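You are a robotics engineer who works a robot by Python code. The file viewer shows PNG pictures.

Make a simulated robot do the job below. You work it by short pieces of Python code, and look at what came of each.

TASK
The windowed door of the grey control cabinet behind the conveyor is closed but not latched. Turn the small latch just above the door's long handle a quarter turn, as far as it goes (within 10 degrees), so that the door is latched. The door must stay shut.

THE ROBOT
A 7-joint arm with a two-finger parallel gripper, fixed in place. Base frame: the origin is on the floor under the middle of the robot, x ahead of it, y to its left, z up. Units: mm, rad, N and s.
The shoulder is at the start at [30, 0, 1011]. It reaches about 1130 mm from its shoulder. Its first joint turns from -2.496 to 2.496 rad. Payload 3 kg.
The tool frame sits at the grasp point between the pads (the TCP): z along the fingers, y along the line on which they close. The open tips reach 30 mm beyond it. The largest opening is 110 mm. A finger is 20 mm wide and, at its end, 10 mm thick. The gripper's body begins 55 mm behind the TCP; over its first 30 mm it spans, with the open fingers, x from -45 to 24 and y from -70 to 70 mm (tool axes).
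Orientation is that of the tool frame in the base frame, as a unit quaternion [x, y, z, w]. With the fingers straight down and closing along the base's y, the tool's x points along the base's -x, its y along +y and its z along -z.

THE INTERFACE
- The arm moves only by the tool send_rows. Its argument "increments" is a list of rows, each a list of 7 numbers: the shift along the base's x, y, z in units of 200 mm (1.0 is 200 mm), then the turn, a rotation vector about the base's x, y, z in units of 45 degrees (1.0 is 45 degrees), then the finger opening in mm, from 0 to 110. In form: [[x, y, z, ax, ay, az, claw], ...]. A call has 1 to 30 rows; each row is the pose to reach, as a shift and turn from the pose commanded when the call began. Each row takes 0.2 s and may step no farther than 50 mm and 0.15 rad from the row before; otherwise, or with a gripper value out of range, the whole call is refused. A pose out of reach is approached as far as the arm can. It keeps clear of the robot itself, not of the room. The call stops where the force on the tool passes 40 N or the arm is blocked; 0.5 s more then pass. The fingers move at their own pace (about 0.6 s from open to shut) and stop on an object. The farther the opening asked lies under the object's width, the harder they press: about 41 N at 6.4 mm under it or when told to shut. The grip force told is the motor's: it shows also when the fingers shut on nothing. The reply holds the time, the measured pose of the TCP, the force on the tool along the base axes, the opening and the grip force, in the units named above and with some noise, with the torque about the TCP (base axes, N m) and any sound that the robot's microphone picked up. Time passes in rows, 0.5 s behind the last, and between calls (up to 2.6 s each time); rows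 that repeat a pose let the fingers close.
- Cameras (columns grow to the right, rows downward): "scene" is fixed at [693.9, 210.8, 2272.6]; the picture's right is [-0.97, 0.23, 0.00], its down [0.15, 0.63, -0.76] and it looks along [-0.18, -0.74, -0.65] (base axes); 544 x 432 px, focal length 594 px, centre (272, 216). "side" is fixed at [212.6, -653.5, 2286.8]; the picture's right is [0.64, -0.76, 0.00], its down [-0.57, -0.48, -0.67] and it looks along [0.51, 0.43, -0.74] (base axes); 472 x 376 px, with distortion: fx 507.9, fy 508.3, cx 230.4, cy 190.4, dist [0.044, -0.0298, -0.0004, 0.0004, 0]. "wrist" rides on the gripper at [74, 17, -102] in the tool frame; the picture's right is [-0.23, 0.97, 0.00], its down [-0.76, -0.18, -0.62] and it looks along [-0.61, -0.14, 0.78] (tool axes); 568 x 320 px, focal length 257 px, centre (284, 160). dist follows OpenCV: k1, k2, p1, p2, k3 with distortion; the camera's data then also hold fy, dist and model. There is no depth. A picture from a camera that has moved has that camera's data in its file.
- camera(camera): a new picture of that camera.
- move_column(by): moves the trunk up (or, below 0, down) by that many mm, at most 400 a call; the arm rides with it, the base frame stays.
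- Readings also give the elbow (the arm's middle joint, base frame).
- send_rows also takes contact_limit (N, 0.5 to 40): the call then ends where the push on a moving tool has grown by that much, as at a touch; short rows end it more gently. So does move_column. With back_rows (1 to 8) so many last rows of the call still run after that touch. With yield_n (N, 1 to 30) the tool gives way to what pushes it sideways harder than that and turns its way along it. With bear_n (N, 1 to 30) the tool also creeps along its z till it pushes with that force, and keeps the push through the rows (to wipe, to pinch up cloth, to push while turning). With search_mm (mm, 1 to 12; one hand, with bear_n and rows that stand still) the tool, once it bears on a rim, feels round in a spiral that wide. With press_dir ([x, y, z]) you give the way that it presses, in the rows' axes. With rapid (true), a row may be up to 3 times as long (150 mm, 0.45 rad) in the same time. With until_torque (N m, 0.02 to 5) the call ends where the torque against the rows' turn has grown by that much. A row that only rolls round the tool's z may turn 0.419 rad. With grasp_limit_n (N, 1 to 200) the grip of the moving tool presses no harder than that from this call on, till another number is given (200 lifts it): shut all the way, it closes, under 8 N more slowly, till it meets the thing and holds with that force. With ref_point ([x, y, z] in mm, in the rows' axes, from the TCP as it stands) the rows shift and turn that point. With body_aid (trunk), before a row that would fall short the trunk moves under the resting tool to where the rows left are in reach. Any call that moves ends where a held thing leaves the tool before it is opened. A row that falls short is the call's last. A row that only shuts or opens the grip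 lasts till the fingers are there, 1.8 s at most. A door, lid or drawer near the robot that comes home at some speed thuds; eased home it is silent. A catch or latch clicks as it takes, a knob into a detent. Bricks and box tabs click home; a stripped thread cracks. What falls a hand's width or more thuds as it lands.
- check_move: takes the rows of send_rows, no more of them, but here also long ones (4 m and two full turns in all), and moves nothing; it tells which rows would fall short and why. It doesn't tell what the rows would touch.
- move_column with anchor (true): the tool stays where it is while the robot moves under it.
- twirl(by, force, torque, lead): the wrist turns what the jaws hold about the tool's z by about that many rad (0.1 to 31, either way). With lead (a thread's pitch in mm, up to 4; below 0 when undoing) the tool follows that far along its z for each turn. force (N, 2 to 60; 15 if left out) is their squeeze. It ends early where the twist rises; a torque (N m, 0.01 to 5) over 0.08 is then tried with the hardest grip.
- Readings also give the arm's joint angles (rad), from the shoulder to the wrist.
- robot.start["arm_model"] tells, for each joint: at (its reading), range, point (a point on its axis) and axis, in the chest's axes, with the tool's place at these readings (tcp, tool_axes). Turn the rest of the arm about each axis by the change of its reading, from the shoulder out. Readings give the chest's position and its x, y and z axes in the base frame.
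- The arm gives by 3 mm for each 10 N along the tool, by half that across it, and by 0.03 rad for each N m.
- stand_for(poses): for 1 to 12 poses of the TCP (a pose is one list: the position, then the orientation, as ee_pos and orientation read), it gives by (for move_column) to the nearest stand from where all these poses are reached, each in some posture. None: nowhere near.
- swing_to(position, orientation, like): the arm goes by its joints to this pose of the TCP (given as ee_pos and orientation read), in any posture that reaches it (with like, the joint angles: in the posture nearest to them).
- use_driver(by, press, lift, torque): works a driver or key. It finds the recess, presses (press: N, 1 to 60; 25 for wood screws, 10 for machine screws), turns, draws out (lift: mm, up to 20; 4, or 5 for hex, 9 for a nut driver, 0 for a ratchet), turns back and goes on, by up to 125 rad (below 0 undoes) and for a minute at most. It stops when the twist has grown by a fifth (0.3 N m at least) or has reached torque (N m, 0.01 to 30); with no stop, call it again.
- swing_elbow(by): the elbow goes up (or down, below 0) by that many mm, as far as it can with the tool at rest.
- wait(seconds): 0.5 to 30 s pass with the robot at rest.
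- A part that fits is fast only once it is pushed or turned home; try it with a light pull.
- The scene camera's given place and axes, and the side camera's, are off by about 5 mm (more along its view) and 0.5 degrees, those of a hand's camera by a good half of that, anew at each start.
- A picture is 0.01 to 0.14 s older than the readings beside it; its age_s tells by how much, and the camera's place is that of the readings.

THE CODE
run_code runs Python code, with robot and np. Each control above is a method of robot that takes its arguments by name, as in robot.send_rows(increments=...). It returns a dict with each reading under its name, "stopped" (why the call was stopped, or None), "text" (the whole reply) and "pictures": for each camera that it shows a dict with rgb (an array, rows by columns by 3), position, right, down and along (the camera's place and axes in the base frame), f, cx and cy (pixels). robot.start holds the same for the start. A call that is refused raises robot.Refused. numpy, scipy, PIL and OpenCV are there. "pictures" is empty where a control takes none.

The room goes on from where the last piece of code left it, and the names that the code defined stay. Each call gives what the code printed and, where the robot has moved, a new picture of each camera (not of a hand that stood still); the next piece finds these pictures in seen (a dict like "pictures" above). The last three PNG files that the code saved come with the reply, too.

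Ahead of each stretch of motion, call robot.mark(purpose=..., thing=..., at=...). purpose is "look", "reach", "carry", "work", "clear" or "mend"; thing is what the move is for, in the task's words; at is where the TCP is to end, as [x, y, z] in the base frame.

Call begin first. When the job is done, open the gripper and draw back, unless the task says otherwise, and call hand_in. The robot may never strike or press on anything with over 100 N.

Request:
begin()

```text
The code runs in /workdir/runs/start0.
clock: 0.0
ee_pos: [369.3, -21.2, 1423.3]
orientation: [0.0, 1.0, 0.0, 0.0]
force: [-0.8, 0.1, -0.1]
moment: [-0.01, -0.04, 0.0]
width: 109.9
grasp_force: 0.0
joint angles: [-0.047, -0.009, 0.049, 0.286, -0.108, 0.672, 0.002]
elbow: [131.5, -22.0, 1636.1]
trunk travel left (down, up): [-389.0, 101.0]
chest position: [0.7, -0.4, 1095.2]
chest axes: [[1.0, 0.0, -0.0003], [0.0, 1.0, 0.0], [0.0003, 0.0, 1.0]]
at 0 s; pictures: scene, wrist, side
```

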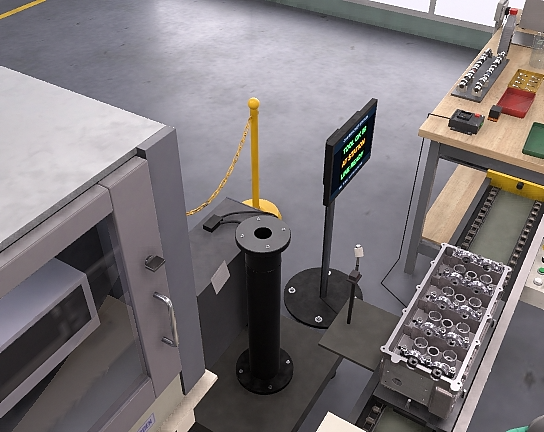

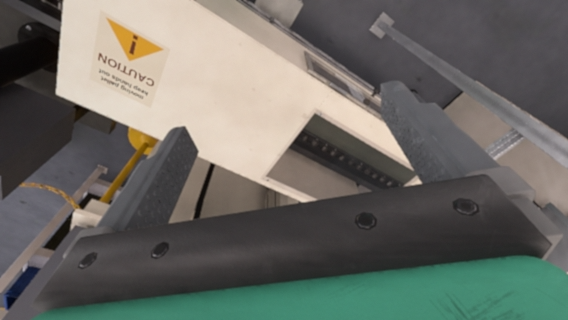

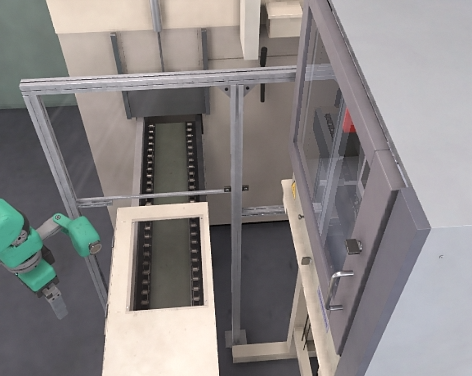

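```python
from PIL import Image
import cv2
S=robot.start
print({k:v for k,v in S.items() if k not in('pictures',)})
P=S['pictures']
for k,p in P.items():
    print(k,{a:b for a,b in p.items() if a!='rgb'})
def crop(p,x0,y0,x1,y1,s,name):
    im=Image.fromarray(p['rgb'] if isinstance(p,dict) else p).crop((x0,y0,x1,y1)).resize(((x1-x0)*s,(y1-y0)*s),Image.BICUBIC); im.save(name)
crop(P['scene'],120,235,200,365,8,'a.png')
crop(P['side'],310,220,390,330,8,'b.png')
```

```text
{'stopped': None, 'text': 'clock: 0.0\nee_pos: [369.3, -21.2, 1423.3]\norientation: [0.0, 1.0, 0.0, 0.0]\nforce: [-0.8, 0.1, -0.1]\nmoment: [-0.01, -0.04, 0.0]\nwidth: 109.9\ngrasp_force: 0.0\njoint angles: [-0.047, -0.009, 0.049, 0.286, -0.108, 0.672, 0.002]\nelbow: [131.5, -22.0, 1636.1]\ntrunk travel left (down, up): [-389.0, 101.0]\nchest position: [0.7, -0.4, 1095.2]\nchest axes: [[1.0, 0.0, -0.0003], [0.0, 1.0, 0.0], [0.0003, 0.0, 1.0]]', 'clock': 0.0, 'ee_pos': [369.3, -21.2, 1423.3], 'orientation': [0.0, 1.0, 0.0, 0.0], 'force': [-0.8, 0.1, -0.1], 'moment': [-0.01, -0.04, 0.0], 'width': 109.9, 'grasp_force': 0.0, 'joint angles': [-0.047, -0.009, 0.049, 0.286, -0.108, 0.672, 0.002], 'elbow': [131.5, -22.0, 1636.1], 'trunk travel left (down, up)': [-389.0, 101.0], 'chest position': [0.7, -0.4, 1095.2], 'chest axes': [[1.0, 0.0, -0.0003], [0.0, 1.0, 0.0], [0.0003, 0.0, 1.0]], 'arm_model': {'at': [-0.04643, -0.0089, 0.04869, 0.28711, -0.10769, 0.67265, 0.00192], 'range': [[-2.46091, 2.46091], [-0.41888, 0.64577], [-0.62832, 0.62832], [-0.29671, 0.64577], [-2.86234, 2.86234], [-0.68068, 0.68068], [-3.00197, 3.00197]], 'point': [[29.7, 0.0, -83.5], [27.7, -0.1, 145.4], [24.0, -3.8, 289.2], [132.4, -22.9, 539.4], [197.2, -22.7, 570.5], [369.2, -22.3, 525.5], [369.2, -22.3, 465.5]], 'axis': [[0.0003, 0.0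, -1.0], [-0.139, 2.9968, -0.0001], [1.9971, 0.0926, 0.054], [-0.1949, 3.9763, 0.3884], [0.9015, 0.0019, 0.4327], [-0.0067, 3.0, 0.0004], [0.0002, 0.0001, -1.0]], 'slides': [False, False, False, False, False, False, False], 'tcp': [369.2, -22.3, 330.5], 'tool_axes': [[-1.0, -0.0002, -0.0002], [-0.0002, 1.0, 0.0001], [0.0002, 0.0001, -1.0]]}}
scene {'position': array([ 693.9,  210.8, 2272.6]), 'right': array([-0.9725,  0.2328,  0.    ]), 'down': array([ 0.1516,  0.6332, -0.759 ]), 'along': array([-0.1767, -0.7381, -0.6511]), 'f': 593.5, 'cx': 272.0, 'cy': 216.0, 'age_s': 0.104}
wrist {'position': array([ 297.6,   -6.7, 1525.7]), 'right': array([2.265e-01, 9.740e-01, 9.000e-04]), 'down': array([ 0.7623, -0.1778,  0.6223]), 'along': array([ 0.6063, -0.1402, -0.7828]), 'f': 257.0, 'cx': 284.0, 'cy': 160.0, 'age_s': 0.049}
side {'position': array([ 212.6, -653.5, 2286.8]), 'right': array([ 0.6442, -0.7649,  0.    ]), 'down': array([-0.5662, -0.4769, -0.6724]), 'along': array([ 0.5143,  0.4331, -0.7402]), 'f': 507.9, 'cx': 230.4, 'cy': 190.4, 'fy': 508.3, 'dist': array([ 0.044 , -0.0298, -0.0004,  0.0004,  0.    ]), 'model': 'radial', 'age_s': 0.095}
at 0 s; pictures: a.png, b.png
```

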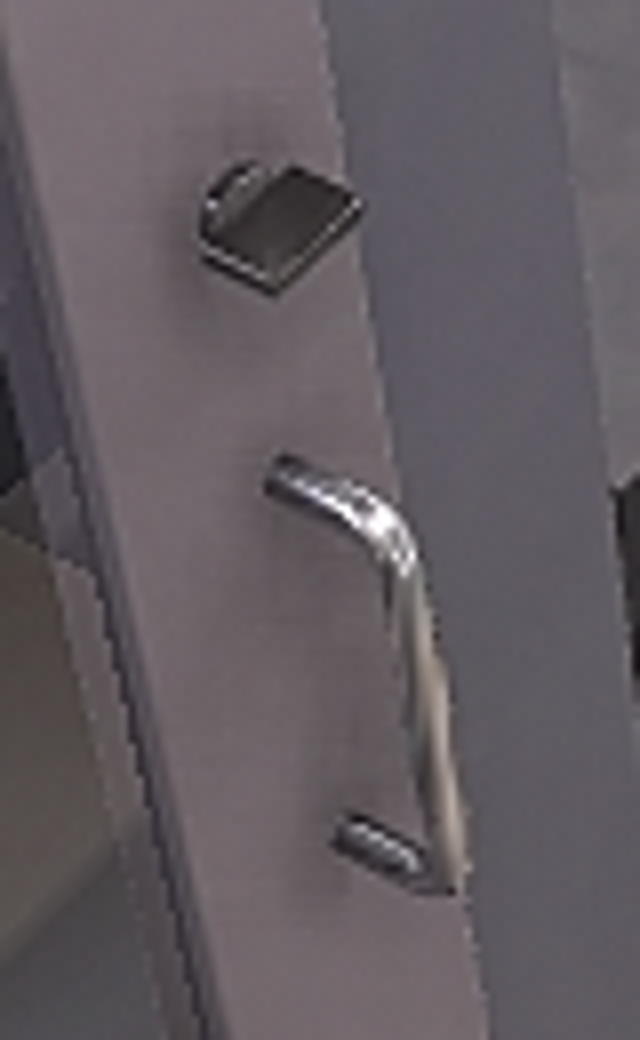

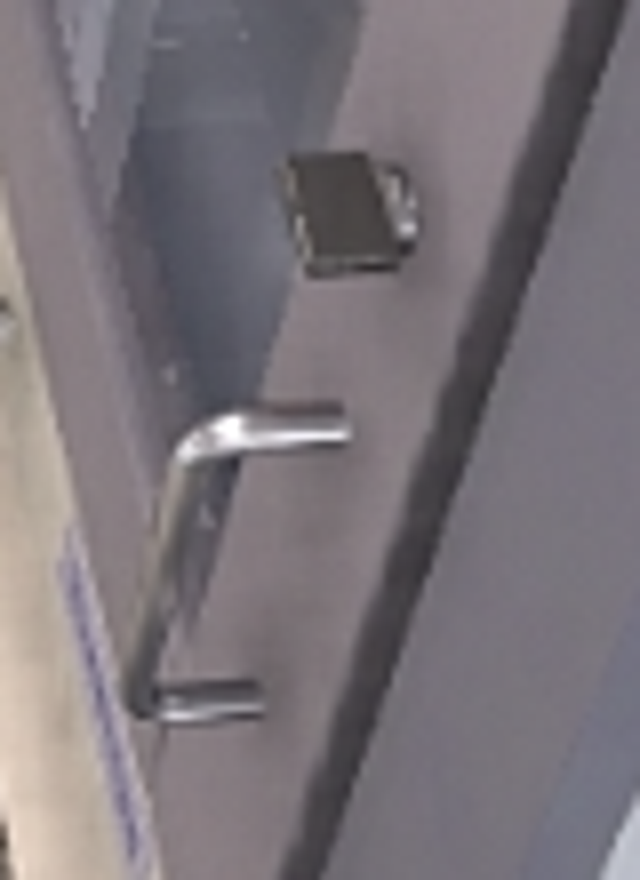

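```python
def avg(cam,n=8):
    a=[];
    for i in range(n):
        r=robot.camera(camera=cam); p=r['pictures'][cam]; a.append(p['rgb'].astype(float))
    p=dict(p); p['rgb']=np.mean(a,0).round().astype(np.uint8); return p
sc=avg('scene'); sd=avg('side')
crop(sc,138,248,174,278,24,'a.png')
crop(sd,336,231,372,261,24,'b.png')
im=Image.new('RGB',(544*2+472*2,864)); im.paste(Image.fromarray(sc['rgb']).resize((1088,864),Image.BICUBIC),(0,0)); im.paste(Image.fromarray(sd['rgb']).resize((944,752),Image.BICUBIC),(1088,0)); im.save('c.png')
```

```text
at 0 s; pictures: a.png, b.png
```

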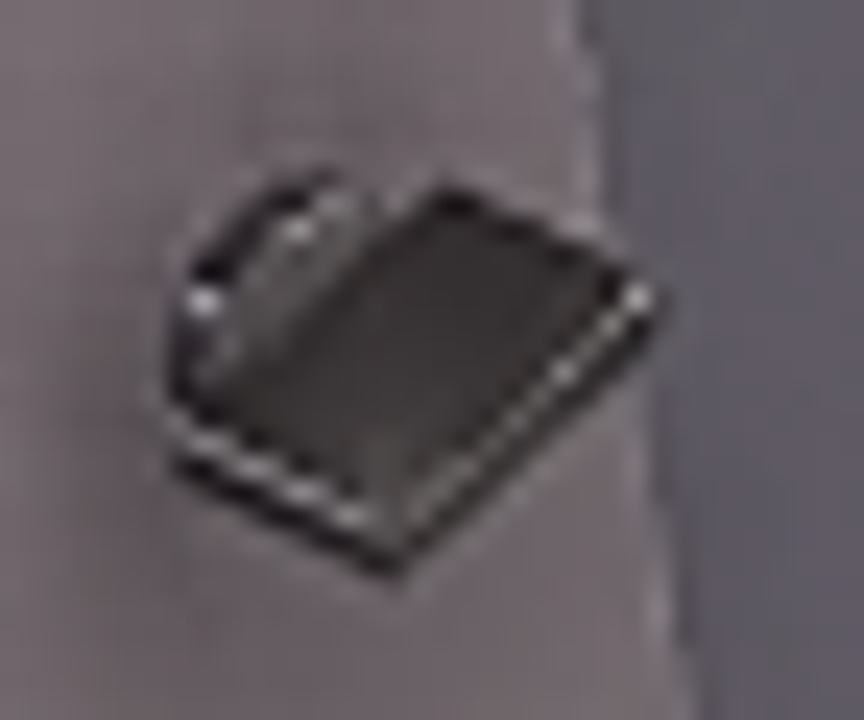

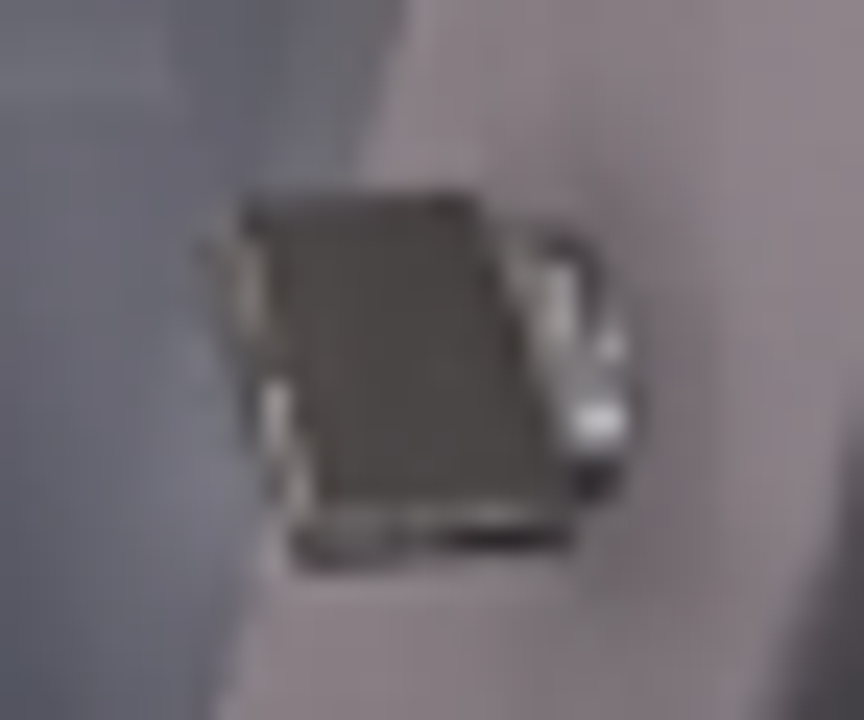

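```python
def ray(p,u,v):
    fx=p['f']; fy=p.get('fy',fx)
    if 'dist' in p:
        K=np.array([[fx,0,p['cx']],[0,fy,p['cy']],[0,0,1]])
        x,y=cv2.undistortPoints(np.array([[[u,v]]],float),K,np.array(p['dist'],float))[0,0]
    else: x,y=(u-p['cx'])/fx,(v-p['cy'])/fy
    d=np.array(p['along'])+x*np.array(p['right'])+y*np.array(p['down'])
    return np.array(p['position'],float),d/np.linalg.norm(d)
def proj(p,X):
    d=np.array(X,float)-p['position']; x=d@p['right']/(d@p['along']); y=d@p['down']/(d@p['along'])
    if 'dist' in p:
        k1,k2,p1,p2,k3=p['dist']; r2=x*x+y*y; s=1+k1*r2+k2*r2*r2
        x,y=x*s+2*p1*x*y+p2*(r2+2*x*x), y*s+p1*(r2+2*y*y)+2*p2*x*y
    return np.array([p['cx']+p['f']*x,p['cy']+p.get('fy',p['f'])*y])
def tri(*rs):
    A=np.zeros((3,3));b=np.zeros(3)
    for o,d in rs:
        M=np.eye(3)-np.outer(d,d);A+=M;b+=M@o
    X=np.linalg.solve(A,b)
    return X,[round(float(np.linalg.norm(np.cross(X-o,d))),1) for o,d in rs]
np.set_printoptions(precision=2,suppress=True)
A=lambda u,v:ray(sc,138+u/24,248+v/24)
B=lambda u,v:ray(sd,336+u/24,231+v/24)
C={}
for n,a,b in [('in_r',(445,185),(575,508)),('out_r',(650,292),(305,515)),('out_l',(392,535),(235,200)),('in_l',(175,425),(478,195))]:
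    C[n],e=tri(A(*a),B(*b)); print(n,C[n],e)
A2=lambda u,v:ray(sc,120+u/8,235+v/8)
B2=lambda u,v:ray(sd,310+u/8,220+v/8)
for n,a,b in [('h_top_base',(280,472),(345,422)),('h_bot_base',(348,832),(260,698)),('h_bot_out',(450,880),(140,700))]:
    C[n],e=tri(A2(*a),B2(*b)); print(n,C[n],e)
crop(sc,0,100,230,432,4,'a.png')
crop(sd,270,0,472,376,4,'b.png')
```

```text
in_r [ 718.01 -501.44 1600.72] [3.1, 3.1]
out_r [ 705.6  -487.79 1600.87] [3.1, 3.1]
out_l [ 724.85 -469.9  1600.73] [3.8, 3.8]
in_l [ 737.22 -482.8  1600.57] [2.9, 2.9]
h_top_base [ 731.98 -496.5  1518.15] [3.7, 3.7]
h_bot_base [ 732.57 -496.68 1395.93] [4.2, 4.2]
h_bot_out [ 711.42 -475.3  1399.06] [4.2, 4.2]
at 0 s; pictures: a.png, b.png
```

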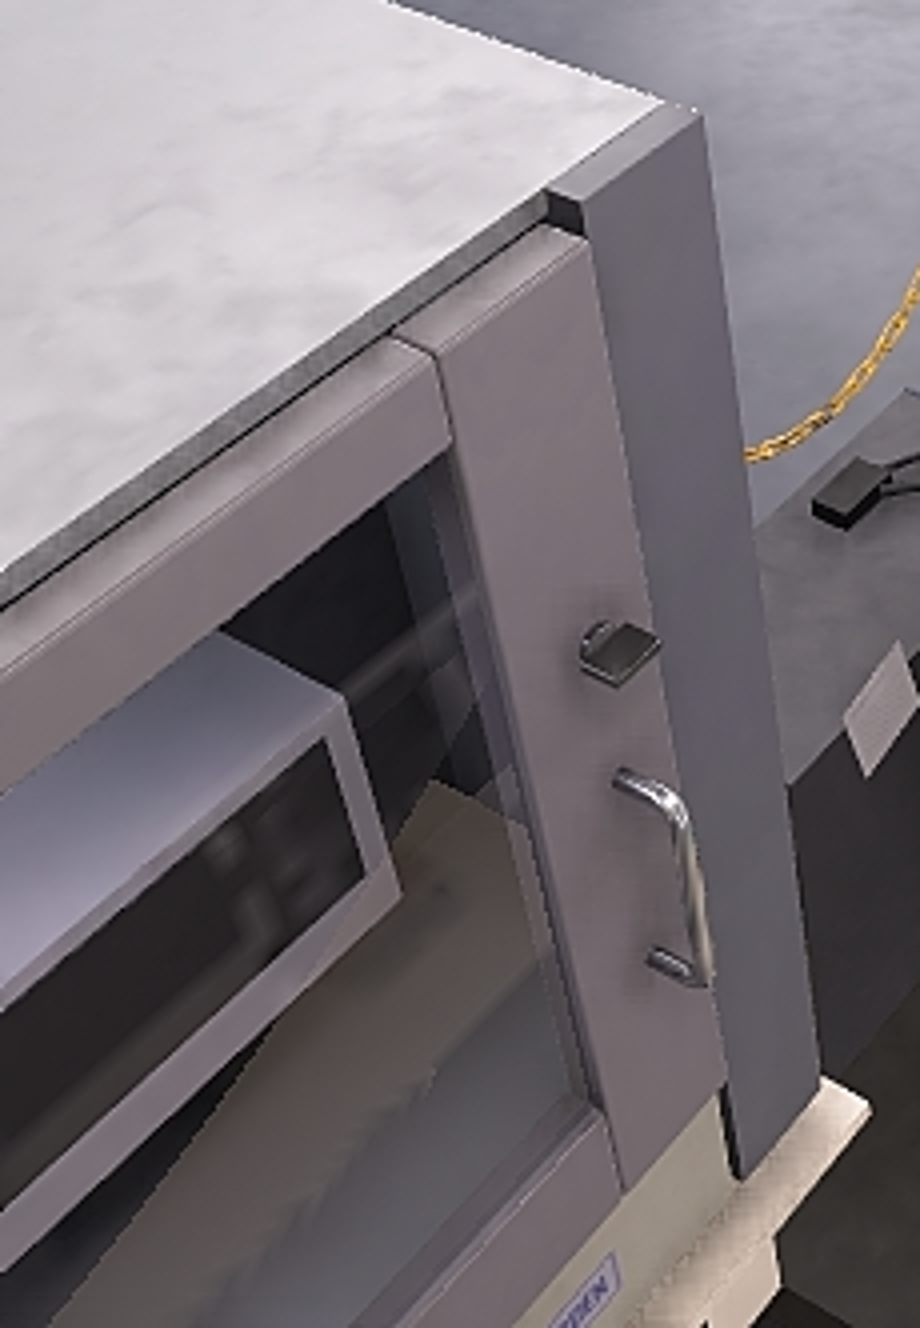

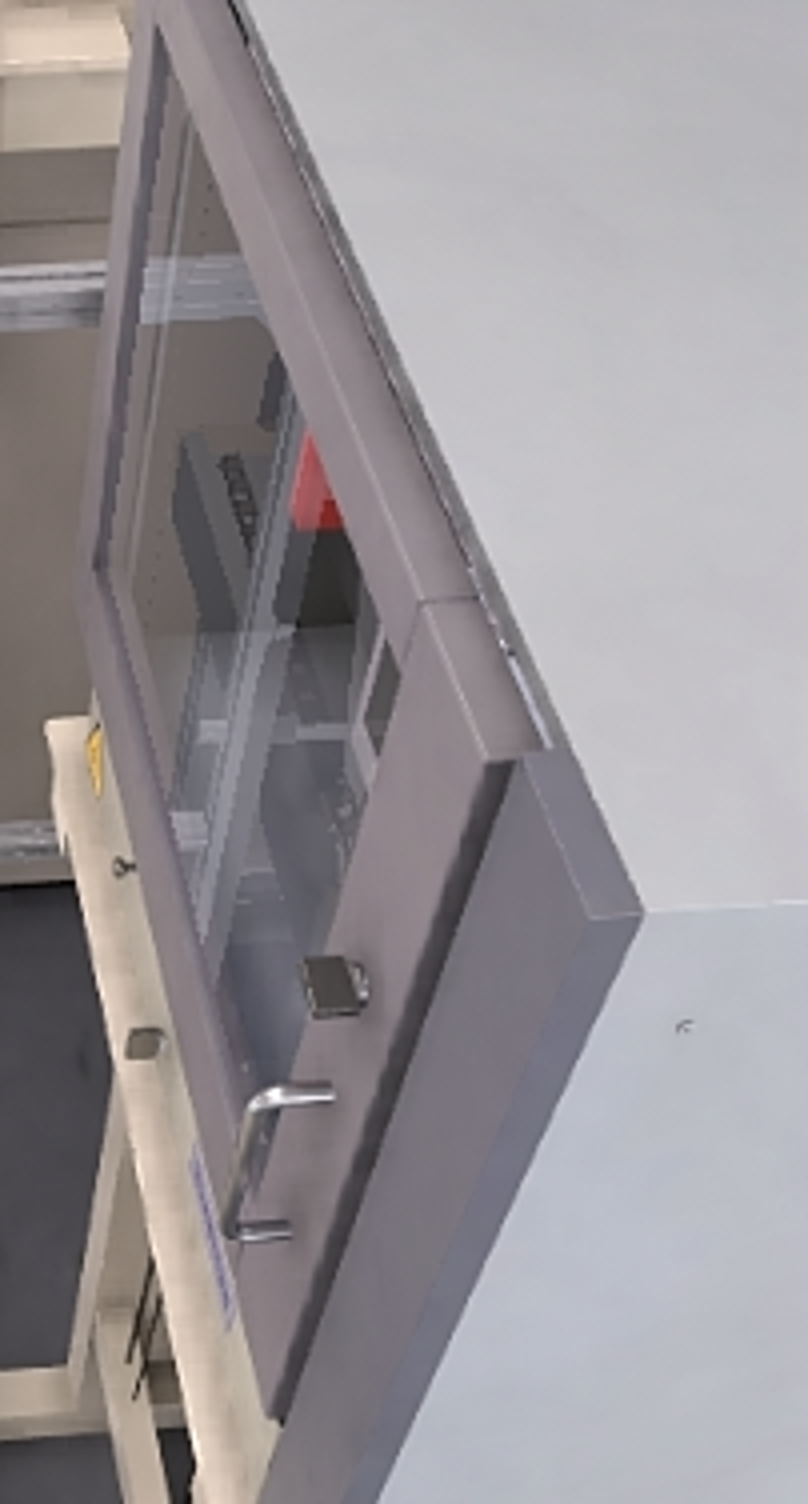

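```python
A3=lambda u,v:ray(sc,u/4,100+v/4)
B3=lambda u,v:ray(sd,270+u/4,v/4)
for n,a,b in [('door_tr',(588,240),(485,762)),('stile_tl',(437,358),(420,603)),('frame_tr',(702,113),(588,918)),('cab_tr',(662,102),(642,912)),('door_br',(724,1090),(268,1415))]:
    C[n],e=tri(A3(*a),B3(*b)); print(n,C[n],e)
def atz(r,z): o,d=r; return o+d*(z-o[2])/d[2]
z=C['door_tr'][2]
for f,a,b in [(A3,(588,240),(0,672)),(A3,(662,102),(0,572)),(B3,(485,762),(178,0)),(B3,(642,912),(245,0))]:
    d=atz(f(*b),z)-atz(f(*a),z); print(d,np.degrees(np.arctan2(d[1],d[0])))
from scipy.spatial.transform import Rotation as R
am=S['arm_model']
def fk(q,chest=np.array(S['chest position']),allp=False):
    T=np.eye(4);pts=[]
    for i in range(7):
        ax=np.array(am['axis'][i]);p=np.array(am['point'][i])
        pts.append((T@np.r_[p,1])[:3]+chest)
        Rm=R.from_rotvec(ax*(q[i]-am['at'][i])).as_matrix()
        M=np.eye(4);M[:3,:3]=Rm;M[:3,3]=p-Rm@p;T=T@M
    X=(T@np.r_[am['tcp'],1])[:3]+chest; Rt=T[:3,:3]@np.array(am['tool_axes']).T
    return (X,Rt,pts) if allp else (X,Rt)
print(fk(S['joint angles'],allp=True))
```

```text
door_tr [ 707.11 -520.19 1773.97] [1.8, 1.8]
stile_tl [ 763.01 -463.99 1772.93] [2.2, 2.2]
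frame_tr [ 658.05 -578.61 1784.92] [1.9, 1.9]
cab_tr [ 671.81 -590.29 1784.48] [1.5, 1.5]
door_br [ 713.37 -520.06 1252.94] [5.6, 5.6]
[184.25 180.25   0.  ] 44.37156000591484
[224.22 222.86   0.  ] 44.82617451427059
[372.49 374.36   0.  ] 45.1435396331894
[420.37 416.83   0.  ] 44.75771103470181
(array([ 371.16,  -22.68, 1426.83]), array([[-1.  , -0.  ,  0.01],
       [-0.  ,  1.  ,  0.  ],
       [-0.01,  0.  , -1.  ]]), [array([  30.4,   -0.4, 1011.7]), array([  28.4,   -0.5, 1240.6]), array([  24.66,   -4.21, 1384.4 ]), array([ 133.  ,  -23.4 , 1634.62]), array([ 197.66,  -23.22, 1666.02]), array([ 369.87,  -22.79, 1621.83]), array([ 370.26,  -22.75, 1561.83])])
at 0 s; pictures: none, as the robot has not moved
```

View /workdir/runs/start0/c.png

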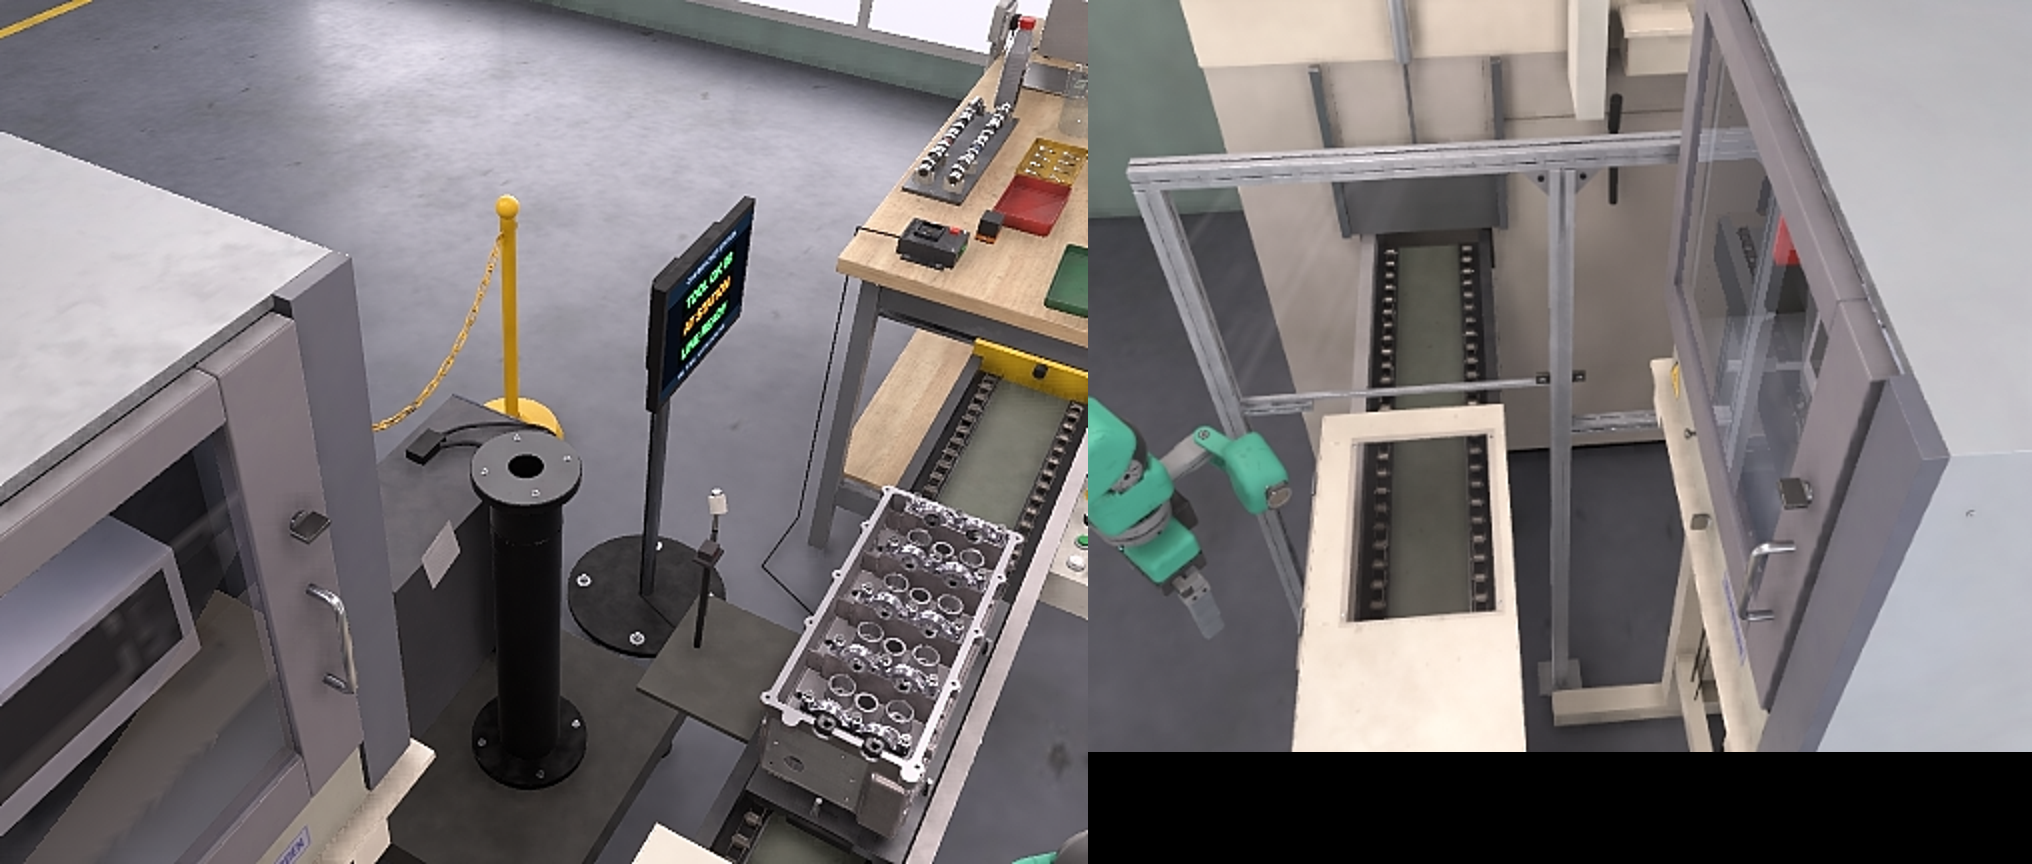

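```python
ang=np.radians(44.8)
t=np.array([np.cos(ang),np.sin(ang),0]); n=np.array([np.sin(ang),-np.cos(ang),0]); up=np.array([0,0,1.])
Wout=(C['out_r']+C['out_l'])/2-up*2.5
print(Wout,[(k,round((v-Wout)@n,1),round((v-Wout)@t,1)) for k,v in C.items()])
def Rtool(sgn):
    y=up*sgn; return R.from_matrix(np.c_[np.cross(y,n),y,n])
p0=np.array(S['ee_pos']);R0=R.from_quat(S['orientation'])
def row(p,Rr,w,pc,Rc): return list((p-pc)/200)+list((Rr*Rc.inv()).as_rotvec()/(np.pi/4))+[w]
for sgn in(1,-1):
    Rg=Rtool(sgn); print(sgn,Rg.as_quat(),np.degrees((Rg*R0.inv()).magnitude()))
    pre=Wout-n*80; g=Wout-n*16
    for d in(1,-1):
        rows=[row(pre,Rg,40,p0,R0),row(g,Rg,40,p0,R0)]+[row(g,R.from_rotvec(n*d*np.radians(a))*Rg,40,p0,R0) for a in(30,60,95)]
        try: print(sgn,d,robot.check_move(increments=rows)['text'])
        except Exception as e: print(e)
    print(robot.stand_for(poses=[list(pre)+list(Rg.as_quat()),list(g)+list(Rg.as_quat())])['text'])
from PIL import ImageDraw
im=Image.fromarray(sd['rgb']).resize((472*3,376*3),Image.BICUBIC); dr=ImageDraw.Draw(im)
X,Rt,pts=fk(S['joint angles'],allp=True)
for q in pts+[p0,p0+[0,55,-30],p0+[0,-55,-30],P['wrist']['position']]:
    u=proj(sd,q)*3; dr.ellipse([u[0]-4,u[1]-4,u[0]+4,u[1]+4],outline='red'); print(u/3)
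im.save('a.png')
```

```text
[ 715.23 -478.84 1598.3 ] [('in_r', np.float64(18.0), np.float64(-14.0)), ('out_r', np.float64(-0.4), np.float64(-13.1)), ('out_l', np.float64(0.4), np.float64(13.1)), ('in_l', np.float64(18.3), np.float64(12.8)), ('h_top_base', np.float64(24.3), np.float64(-0.5)), ('h_bot_base', np.float64(24.9), np.float64(-0.3)), ('h_bot_out', np.float64(-5.2), np.float64(-0.2)), ('door_tr', np.float64(23.6), np.float64(-34.9)), ('stile_tl', np.float64(23.1), np.float64(44.4)), ('frame_tr', np.float64(30.5), np.float64(-110.9)), ('cab_tr', np.float64(48.5), np.float64(-109.3)), ('door_br', np.float64(27.9), np.float64(-30.4))]
1 [0.65 0.27 0.27 0.65] 148.73603128031195
1 1 would fall short: row 4, 5 (row 4: the arm can't take that pose from this posture; short by 1.0 mm and 5.236 rad; another posture of the arm reaches the last pose; with body_aid the robot looks for a place from which the rows are in reach)
1 -1 every row is in reach
by: 100.0
-1 [-0.27  0.65 -0.65  0.27] 98.3497082312623
-1 1 every row is in reach
-1 -1 every row is in reach
by: 100.0
[-50.17 485.83]
[-100.62  456.38]
[-143.09  434.53]
[-154.12  322.45]
[-118.81  279.37]
[  0.   225.03]
[ 11.77 246.32]
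[ 33.51 288.39]
[ 21.45 281.1 ]
[ 54.93 312.44]
[-23.77 280.08]
at 0 s; pictures: scene, wrist, side, a.png
```

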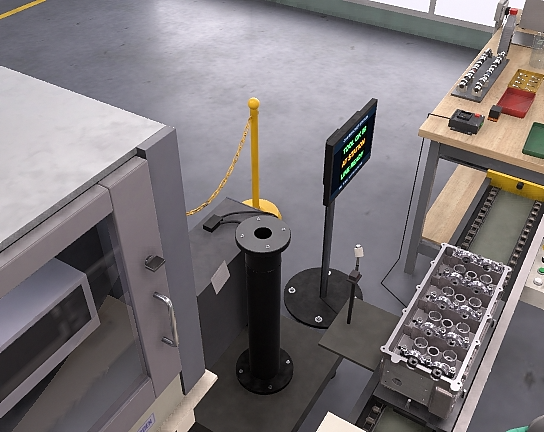

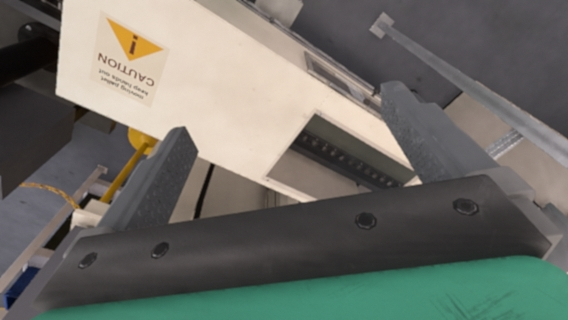

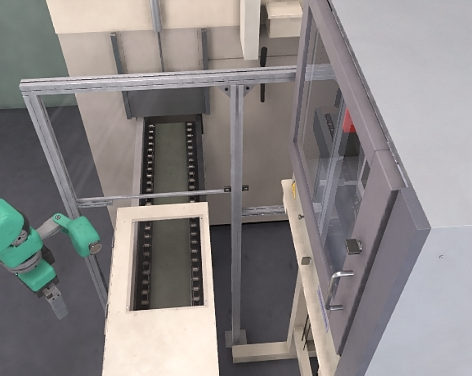

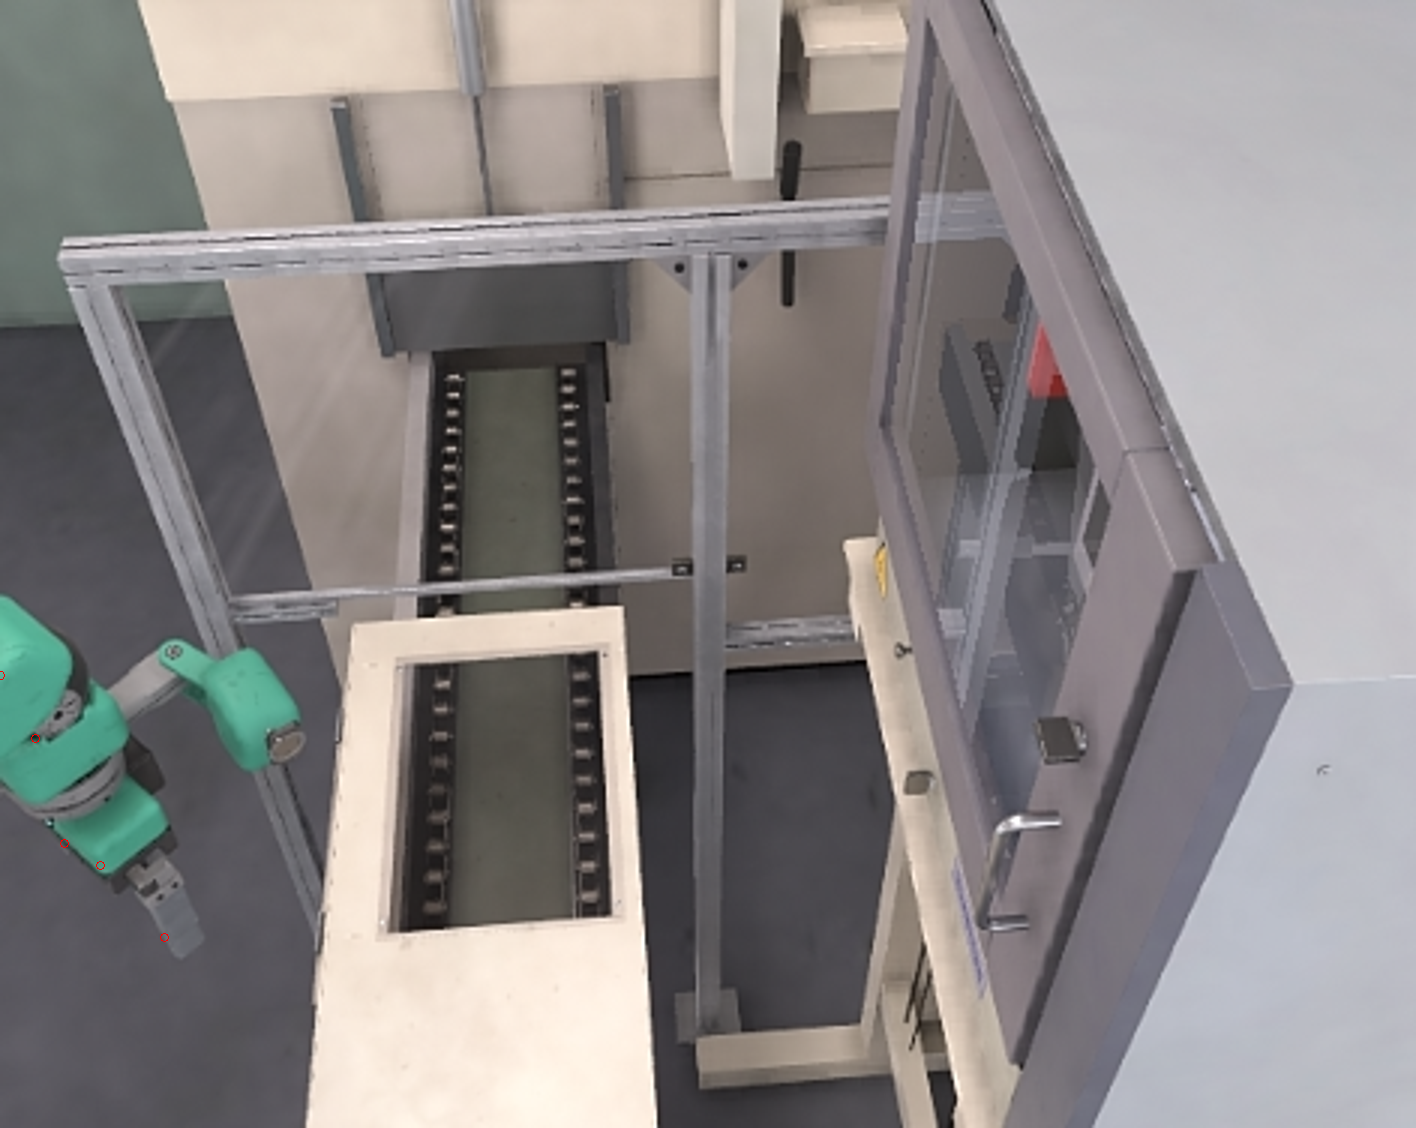

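```python
for uv in[(300,750),(255,770),(175,650),(285,742)]:
    o,d=ray(sd,uv[0]/3-3,uv[1]/3-1.5)
    print([o+d*(yy-o[1])/d[1]-p0 for yy in(-21,-45)])
Rg=Rtool(-1); pre=Wout-n*70
N=20
ctrl=pre-n*160
rv=(Rg*R0.inv()).as_rotvec()
rows=[]
for i in range(1,N+1):
    s=i/N; s=3*s*s-2*s**3
    p=(1-s)**2*p0+2*s*(1-s)*ctrl+s*s*pre
    rows.append(row(p,R.from_rotvec(rv*s)*R0,110+(36-110)*s,p0,R0))
a=np.array(rows); print(np.linalg.norm(np.diff(a[:,:3],axis=0),axis=1).max()*200,np.linalg.norm(np.diff(a[:,3:6],axis=0),axis=1).max()*np.pi/4)
print(robot.check_move(increments=rows)['text'])
```

```text
[array([150.31,   0.2 , -28.74]), array([138.66, -23.8 ,   5.11])]
[array([114.13,   0.2 , -13.79]), array([103.85, -23.8 ,  19.5 ])]
[array([ 93.25,   0.2 , 136.56]), array([ 83.77, -23.8 , 164.14])]
[array([141.54,   0.2 ,  -9.84]), array([130.22, -23.8 ,  23.3 ])]
43.654773891703705 0.12831033546909484
every row is in reach
at 0 s; pictures: scene, wrist, side
```

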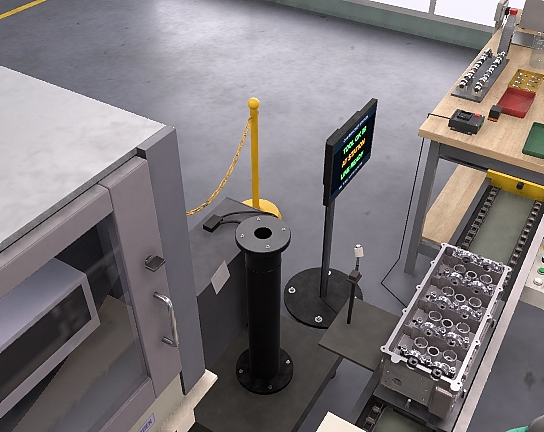

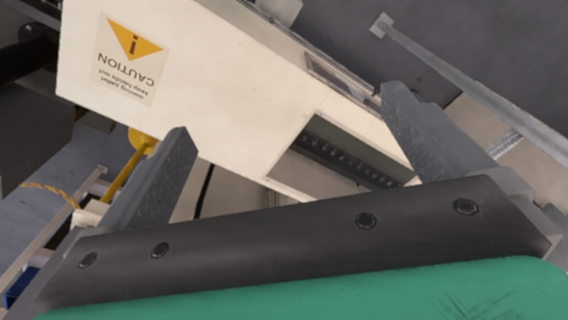

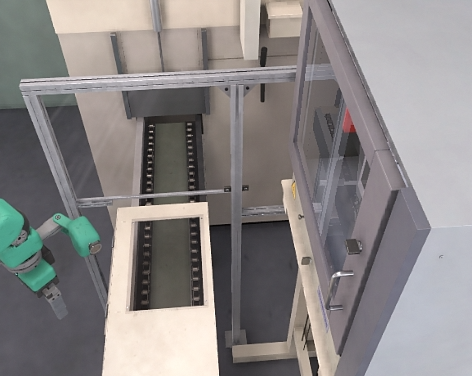

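```python
pre=Wout-n*90
ctrl=pre-n*150
rows=[]
for i in range(1,N+1):
    s=i/N; s=3*s*s-2*s**3
    p=(1-s)**2*p0+2*s*(1-s)*ctrl+s*s*pre
    rows.append(row(p,R.from_rotvec(rv*s)*R0,110+(36-110)*s,p0,R0))
assert 'every row' in robot.check_move(increments=rows)['text']
robot.mark(purpose='reach',thing='small latch above the door handle',at=[float(x) for x in pre])
r=robot.send_rows(increments=rows); print(r['text'],pre,Rg.as_quat())
```

```text
clock: 4.5
ee_pos: [653.7, -416.3, 1597.9]
orientation: [0.269, -0.654, 0.654, -0.269]
force: [-0.1, 0.2, 0.1]
moment: [-0.02, -0.04, -0.05]
width: 37.1
grasp_force: 0.1
joint angles: [0.593, 0.14, -0.068, 0.241, -0.869, 0.11, -0.602]
elbow: [286.6, -125.3, 1563.7]
joints allow a turn about the tool's z of: [4.014, -2.443]
trunk travel left (down, up): [-389.0, 101.0]
chest position: [1.0, -0.4, 1095.2]
chest axes: [[1.0, 0.0, -0.0006], [0.0, 1.0, 0.0], [0.0006, 0.0, 1.0]] [ 651.81 -414.98 1598.3 ] [-0.27  0.65 -0.65  0.27]
at 5 s; pictures: scene, wrist, side
```

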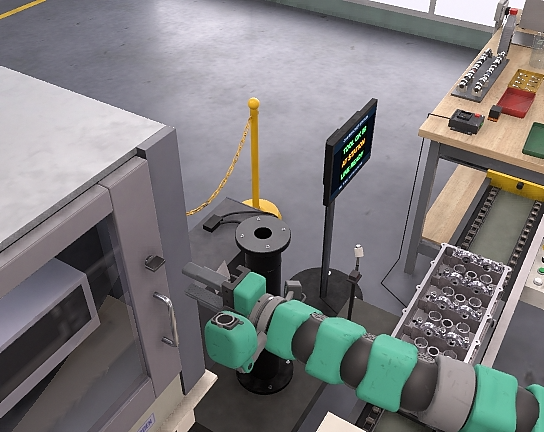

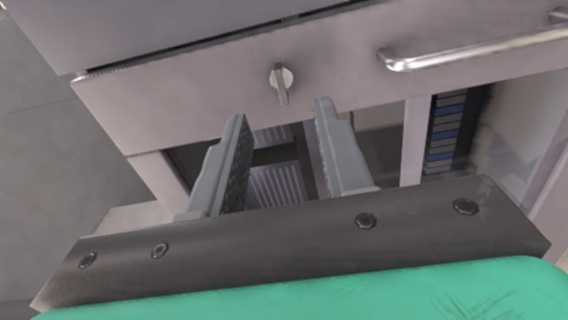

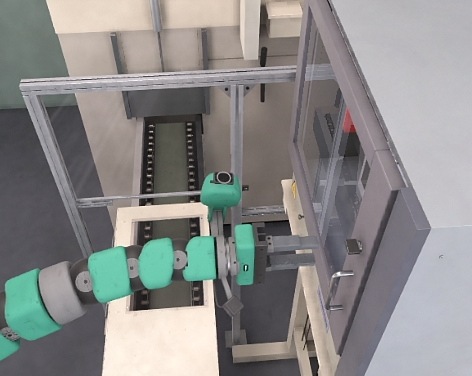

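```python
wr=avg('wrist'); sc2=avg('scene'); sd2=avg('side')
rr=robot.camera(camera='wrist'); print(rr['text']); print({a:b for a,b in wr.items() if a!='rgb'})
pm=np.array(r['ee_pos']);Rm=R.from_quat(r['orientation'])
def overlay(p,box,s,name,segs):
    x0,y0,x1,y1=box
    im=Image.fromarray(p['rgb']).crop(box).resize(((x1-x0)*s,(y1-y0)*s),Image.BICUBIC); dr=ImageDraw.Draw(im)
    for pts,col in segs:
        for q in pts:
            u=(proj(p,q)-[x0,y0])*s; dr.ellipse([u[0]-3,u[1]-3,u[0]+3,u[1]+3],outline=col)
    im.save(name)
def tips(pm,Rm,w): return [pm+Rm.apply([x,y,30]) for x in(-10,0,10) for y in(-w/2,w/2)]
segs=[([C[k] for k in('in_r','out_r','out_l','in_l','h_top_base','h_bot_base','door_tr','stile_tl')],'red'),(tips(pm,Rm,37.1),'cyan')]
overlay(wr,(210,40,350,150),8,'a.png',segs)
overlay(sc2,(135,240,245,320),10,'b.png',segs)
overlay(sd2,(260,215,370,295),10,'c.png',segs)
```

```text
taken
{'position': array([ 529.8, -395.5, 1581.5]), 'right': array([ 0.16,  0.16, -0.97]), 'down': array([0.1 , 0.98, 0.18]), 'along': array([ 0.98, -0.13,  0.14]), 'f': 257.0, 'cx': 284.0, 'cy': 160.0, 'age_s': 0.031}
at 5 s; pictures: a.png, b.png, c.png
```

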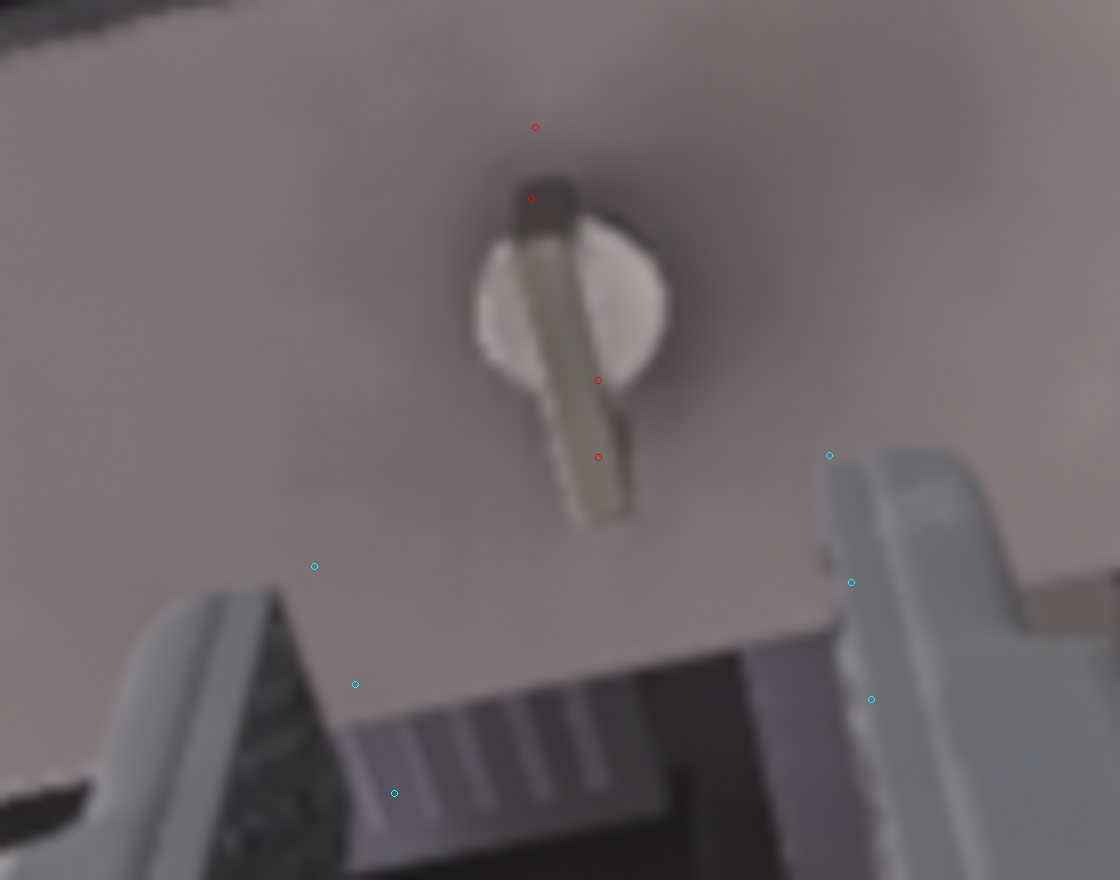

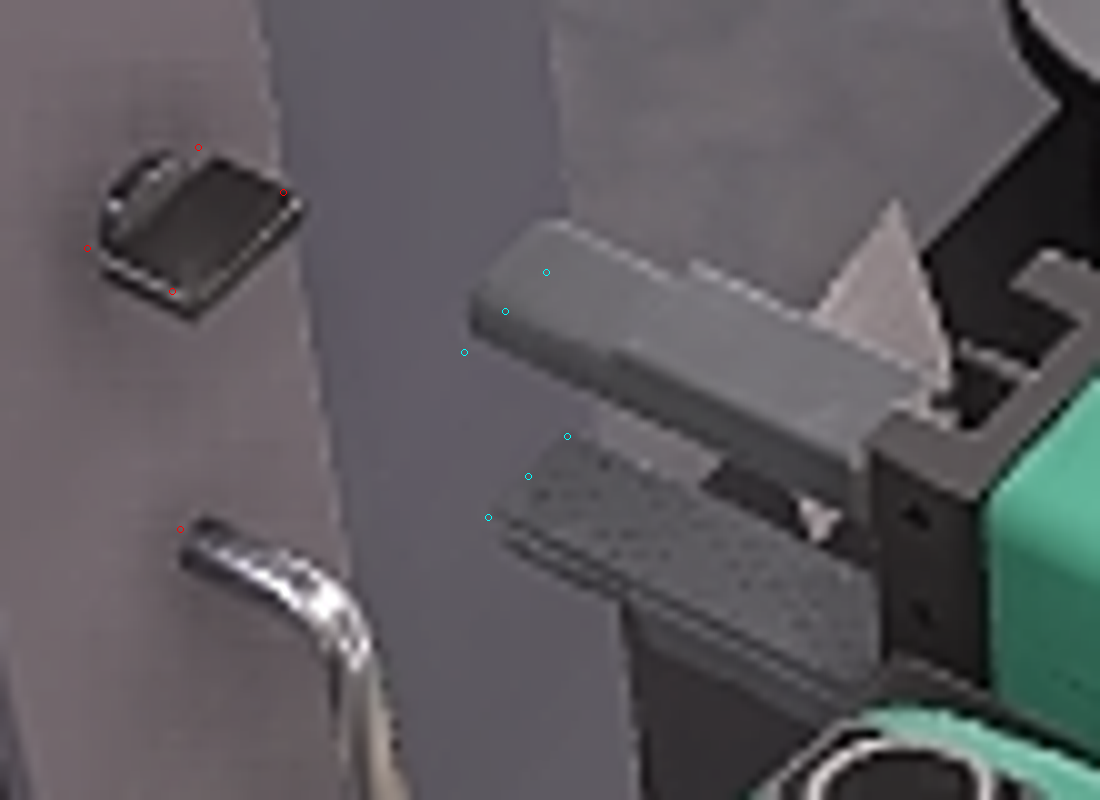

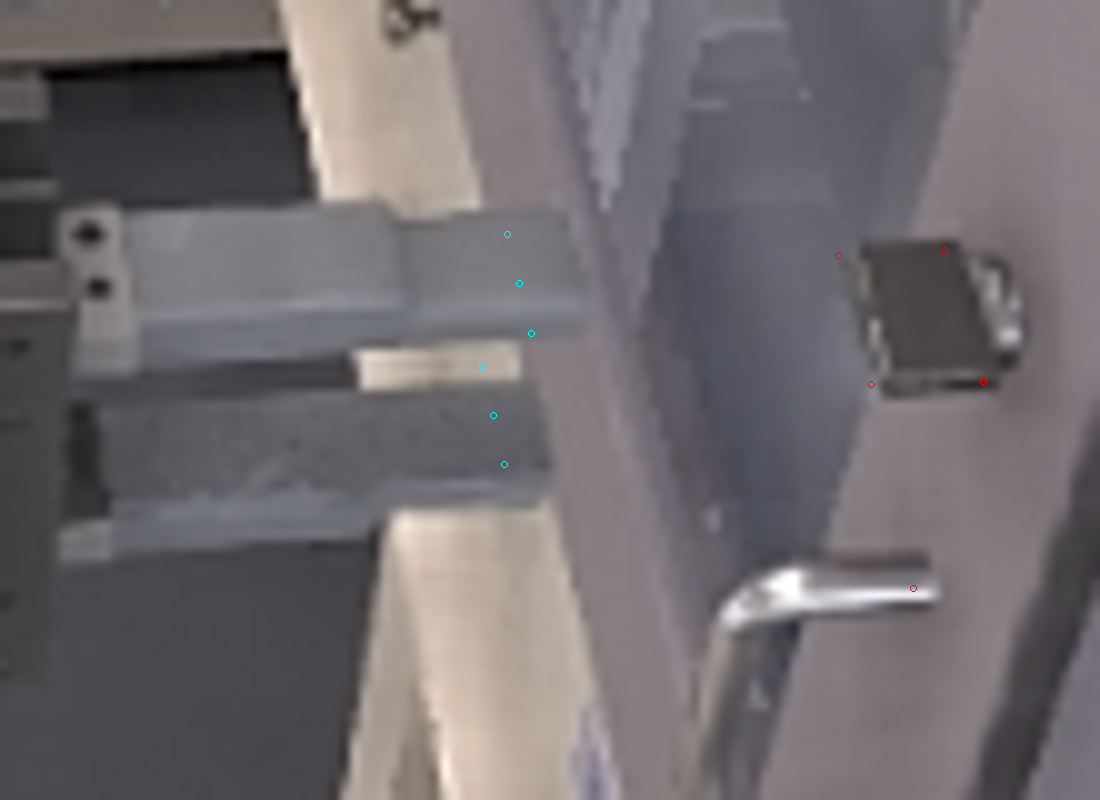

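```python
from scipy.optimize import least_squares
cams={'sc':sc2,'sd':sd2,'wr':wr}
sig={'sc':(5,.5),'sd':(5,.5),'wr':(2.5,.3)}
def adj(p,x):
    q=dict(p);Rr=R.from_rotvec(np.radians(x[3:]));q['position']=p['position']+x[:3]
    for k in('right','down','along'):q[k]=Rr.apply(p[k])
    return q
a24=lambda u,v:('sc',138+u/24,248+v/24); b24=lambda u,v:('sd',336+u/24,231+v/24)
w8=lambda u,v:('wr',210+u/8,40+v/8); a10=lambda u,v:('sc',135+u/10,240+v/10); b10=lambda u,v:('sd',260+u/10,215+v/10)
# wing box: (side t, depth n, up)
wobs=[((-1,1,1),a24(445,185)),((-1,0,1),a24(650,292)),((1,0,1),a24(392,535)),((1,1,1),a24(175,425)),((1,0,-1),a24(392,585)),
((-1,1,1),b24(575,508)),((-1,0,1),b24(305,515)),((1,0,1),b24(235,200)),((1,1,1),b24(478,195)),((-1,0,-1),b24(290,572)),
((-1,0,1),w8(511,243)),((-1,0,-1),w8(570,232)),((1,0,1),w8(572,528)),((1,0,-1),w8(630,517)),((-1,1,1),w8(517,182)),((-1,1,-1),w8(572,173))]
fobs=[((10,-1),w8(275,584)),((10,1),w8(820,458)),((-10,1),a10(492,512)),((10,1),a10(572,428)),((-10,-1),a10(468,330)),((10,1),b10(552,472)),((10,-1),b10(580,330))]
def res(x):
    cs={k:adj(cams[k],x[6*i:6*i+6]) for i,k in enumerate(cams)}
    out=[]
    for i,k in enumerate(cams): out+=list(x[6*i:6*i+3]/sig[k][0])+list(x[6*i+3:6*i+6]/sig[k][1])
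    W=Wout+x[18]*t+x[19]*n+x[20]*up; hw,dp,ht,roll,gap,tz=x[21:27]
    Rr=R.from_rotvec(n*np.radians(roll))
    for (a,b,c),(k,u,v) in wobs: out+=list((proj(cs[k],W+Rr.apply(a*hw*t+b*dp*n+c*ht*up))-[u,v])/0.5)
    for (a,b),(k,u,v) in fobs: out+=list((proj(cs[k],pm+Rm.apply([a,b*gap/2,tz]))-[u,v])/0.8)
    out.append((tz-30)/1)
    return np.array(out)
x0=np.r_[np.zeros(21),13,18,2.5,0,38,30]
so=least_squares(res,x0); x=so.x; cov=np.linalg.inv(so.jac.T@so.jac)
print(x[:18].reshape(3,6)); print(x[18:],np.sqrt(np.diag(cov))[18:],so.cost)
W=Wout+x[18]*t+x[19]*n+x[20]*up; print(W,Rm.inv().apply(W-pm))
Image.fromarray(wr['rgb']).resize((568*3,320*3),Image.BICUBIC).save('a.png')
```

```text
[[ 0.56  0.99 -0.22  0.05 -0.08 -0.07]
 [-1.85  1.18 -0.25  0.16  0.09  0.46]
 [ 1.56 -0.48 -1.41  0.1   0.07 -0.12]]
[ 2.68 -5.61  0.65 13.8  17.92  2.71  1.84 39.17 29.87] [0.47 1.2  0.42 0.2  0.51 0.15 0.68 0.78 0.96] 7.11720747262741
[ 713.17 -472.97 1598.95] [-2.38 -1.05 82.11]
at 5 s; pictures: a.png
```

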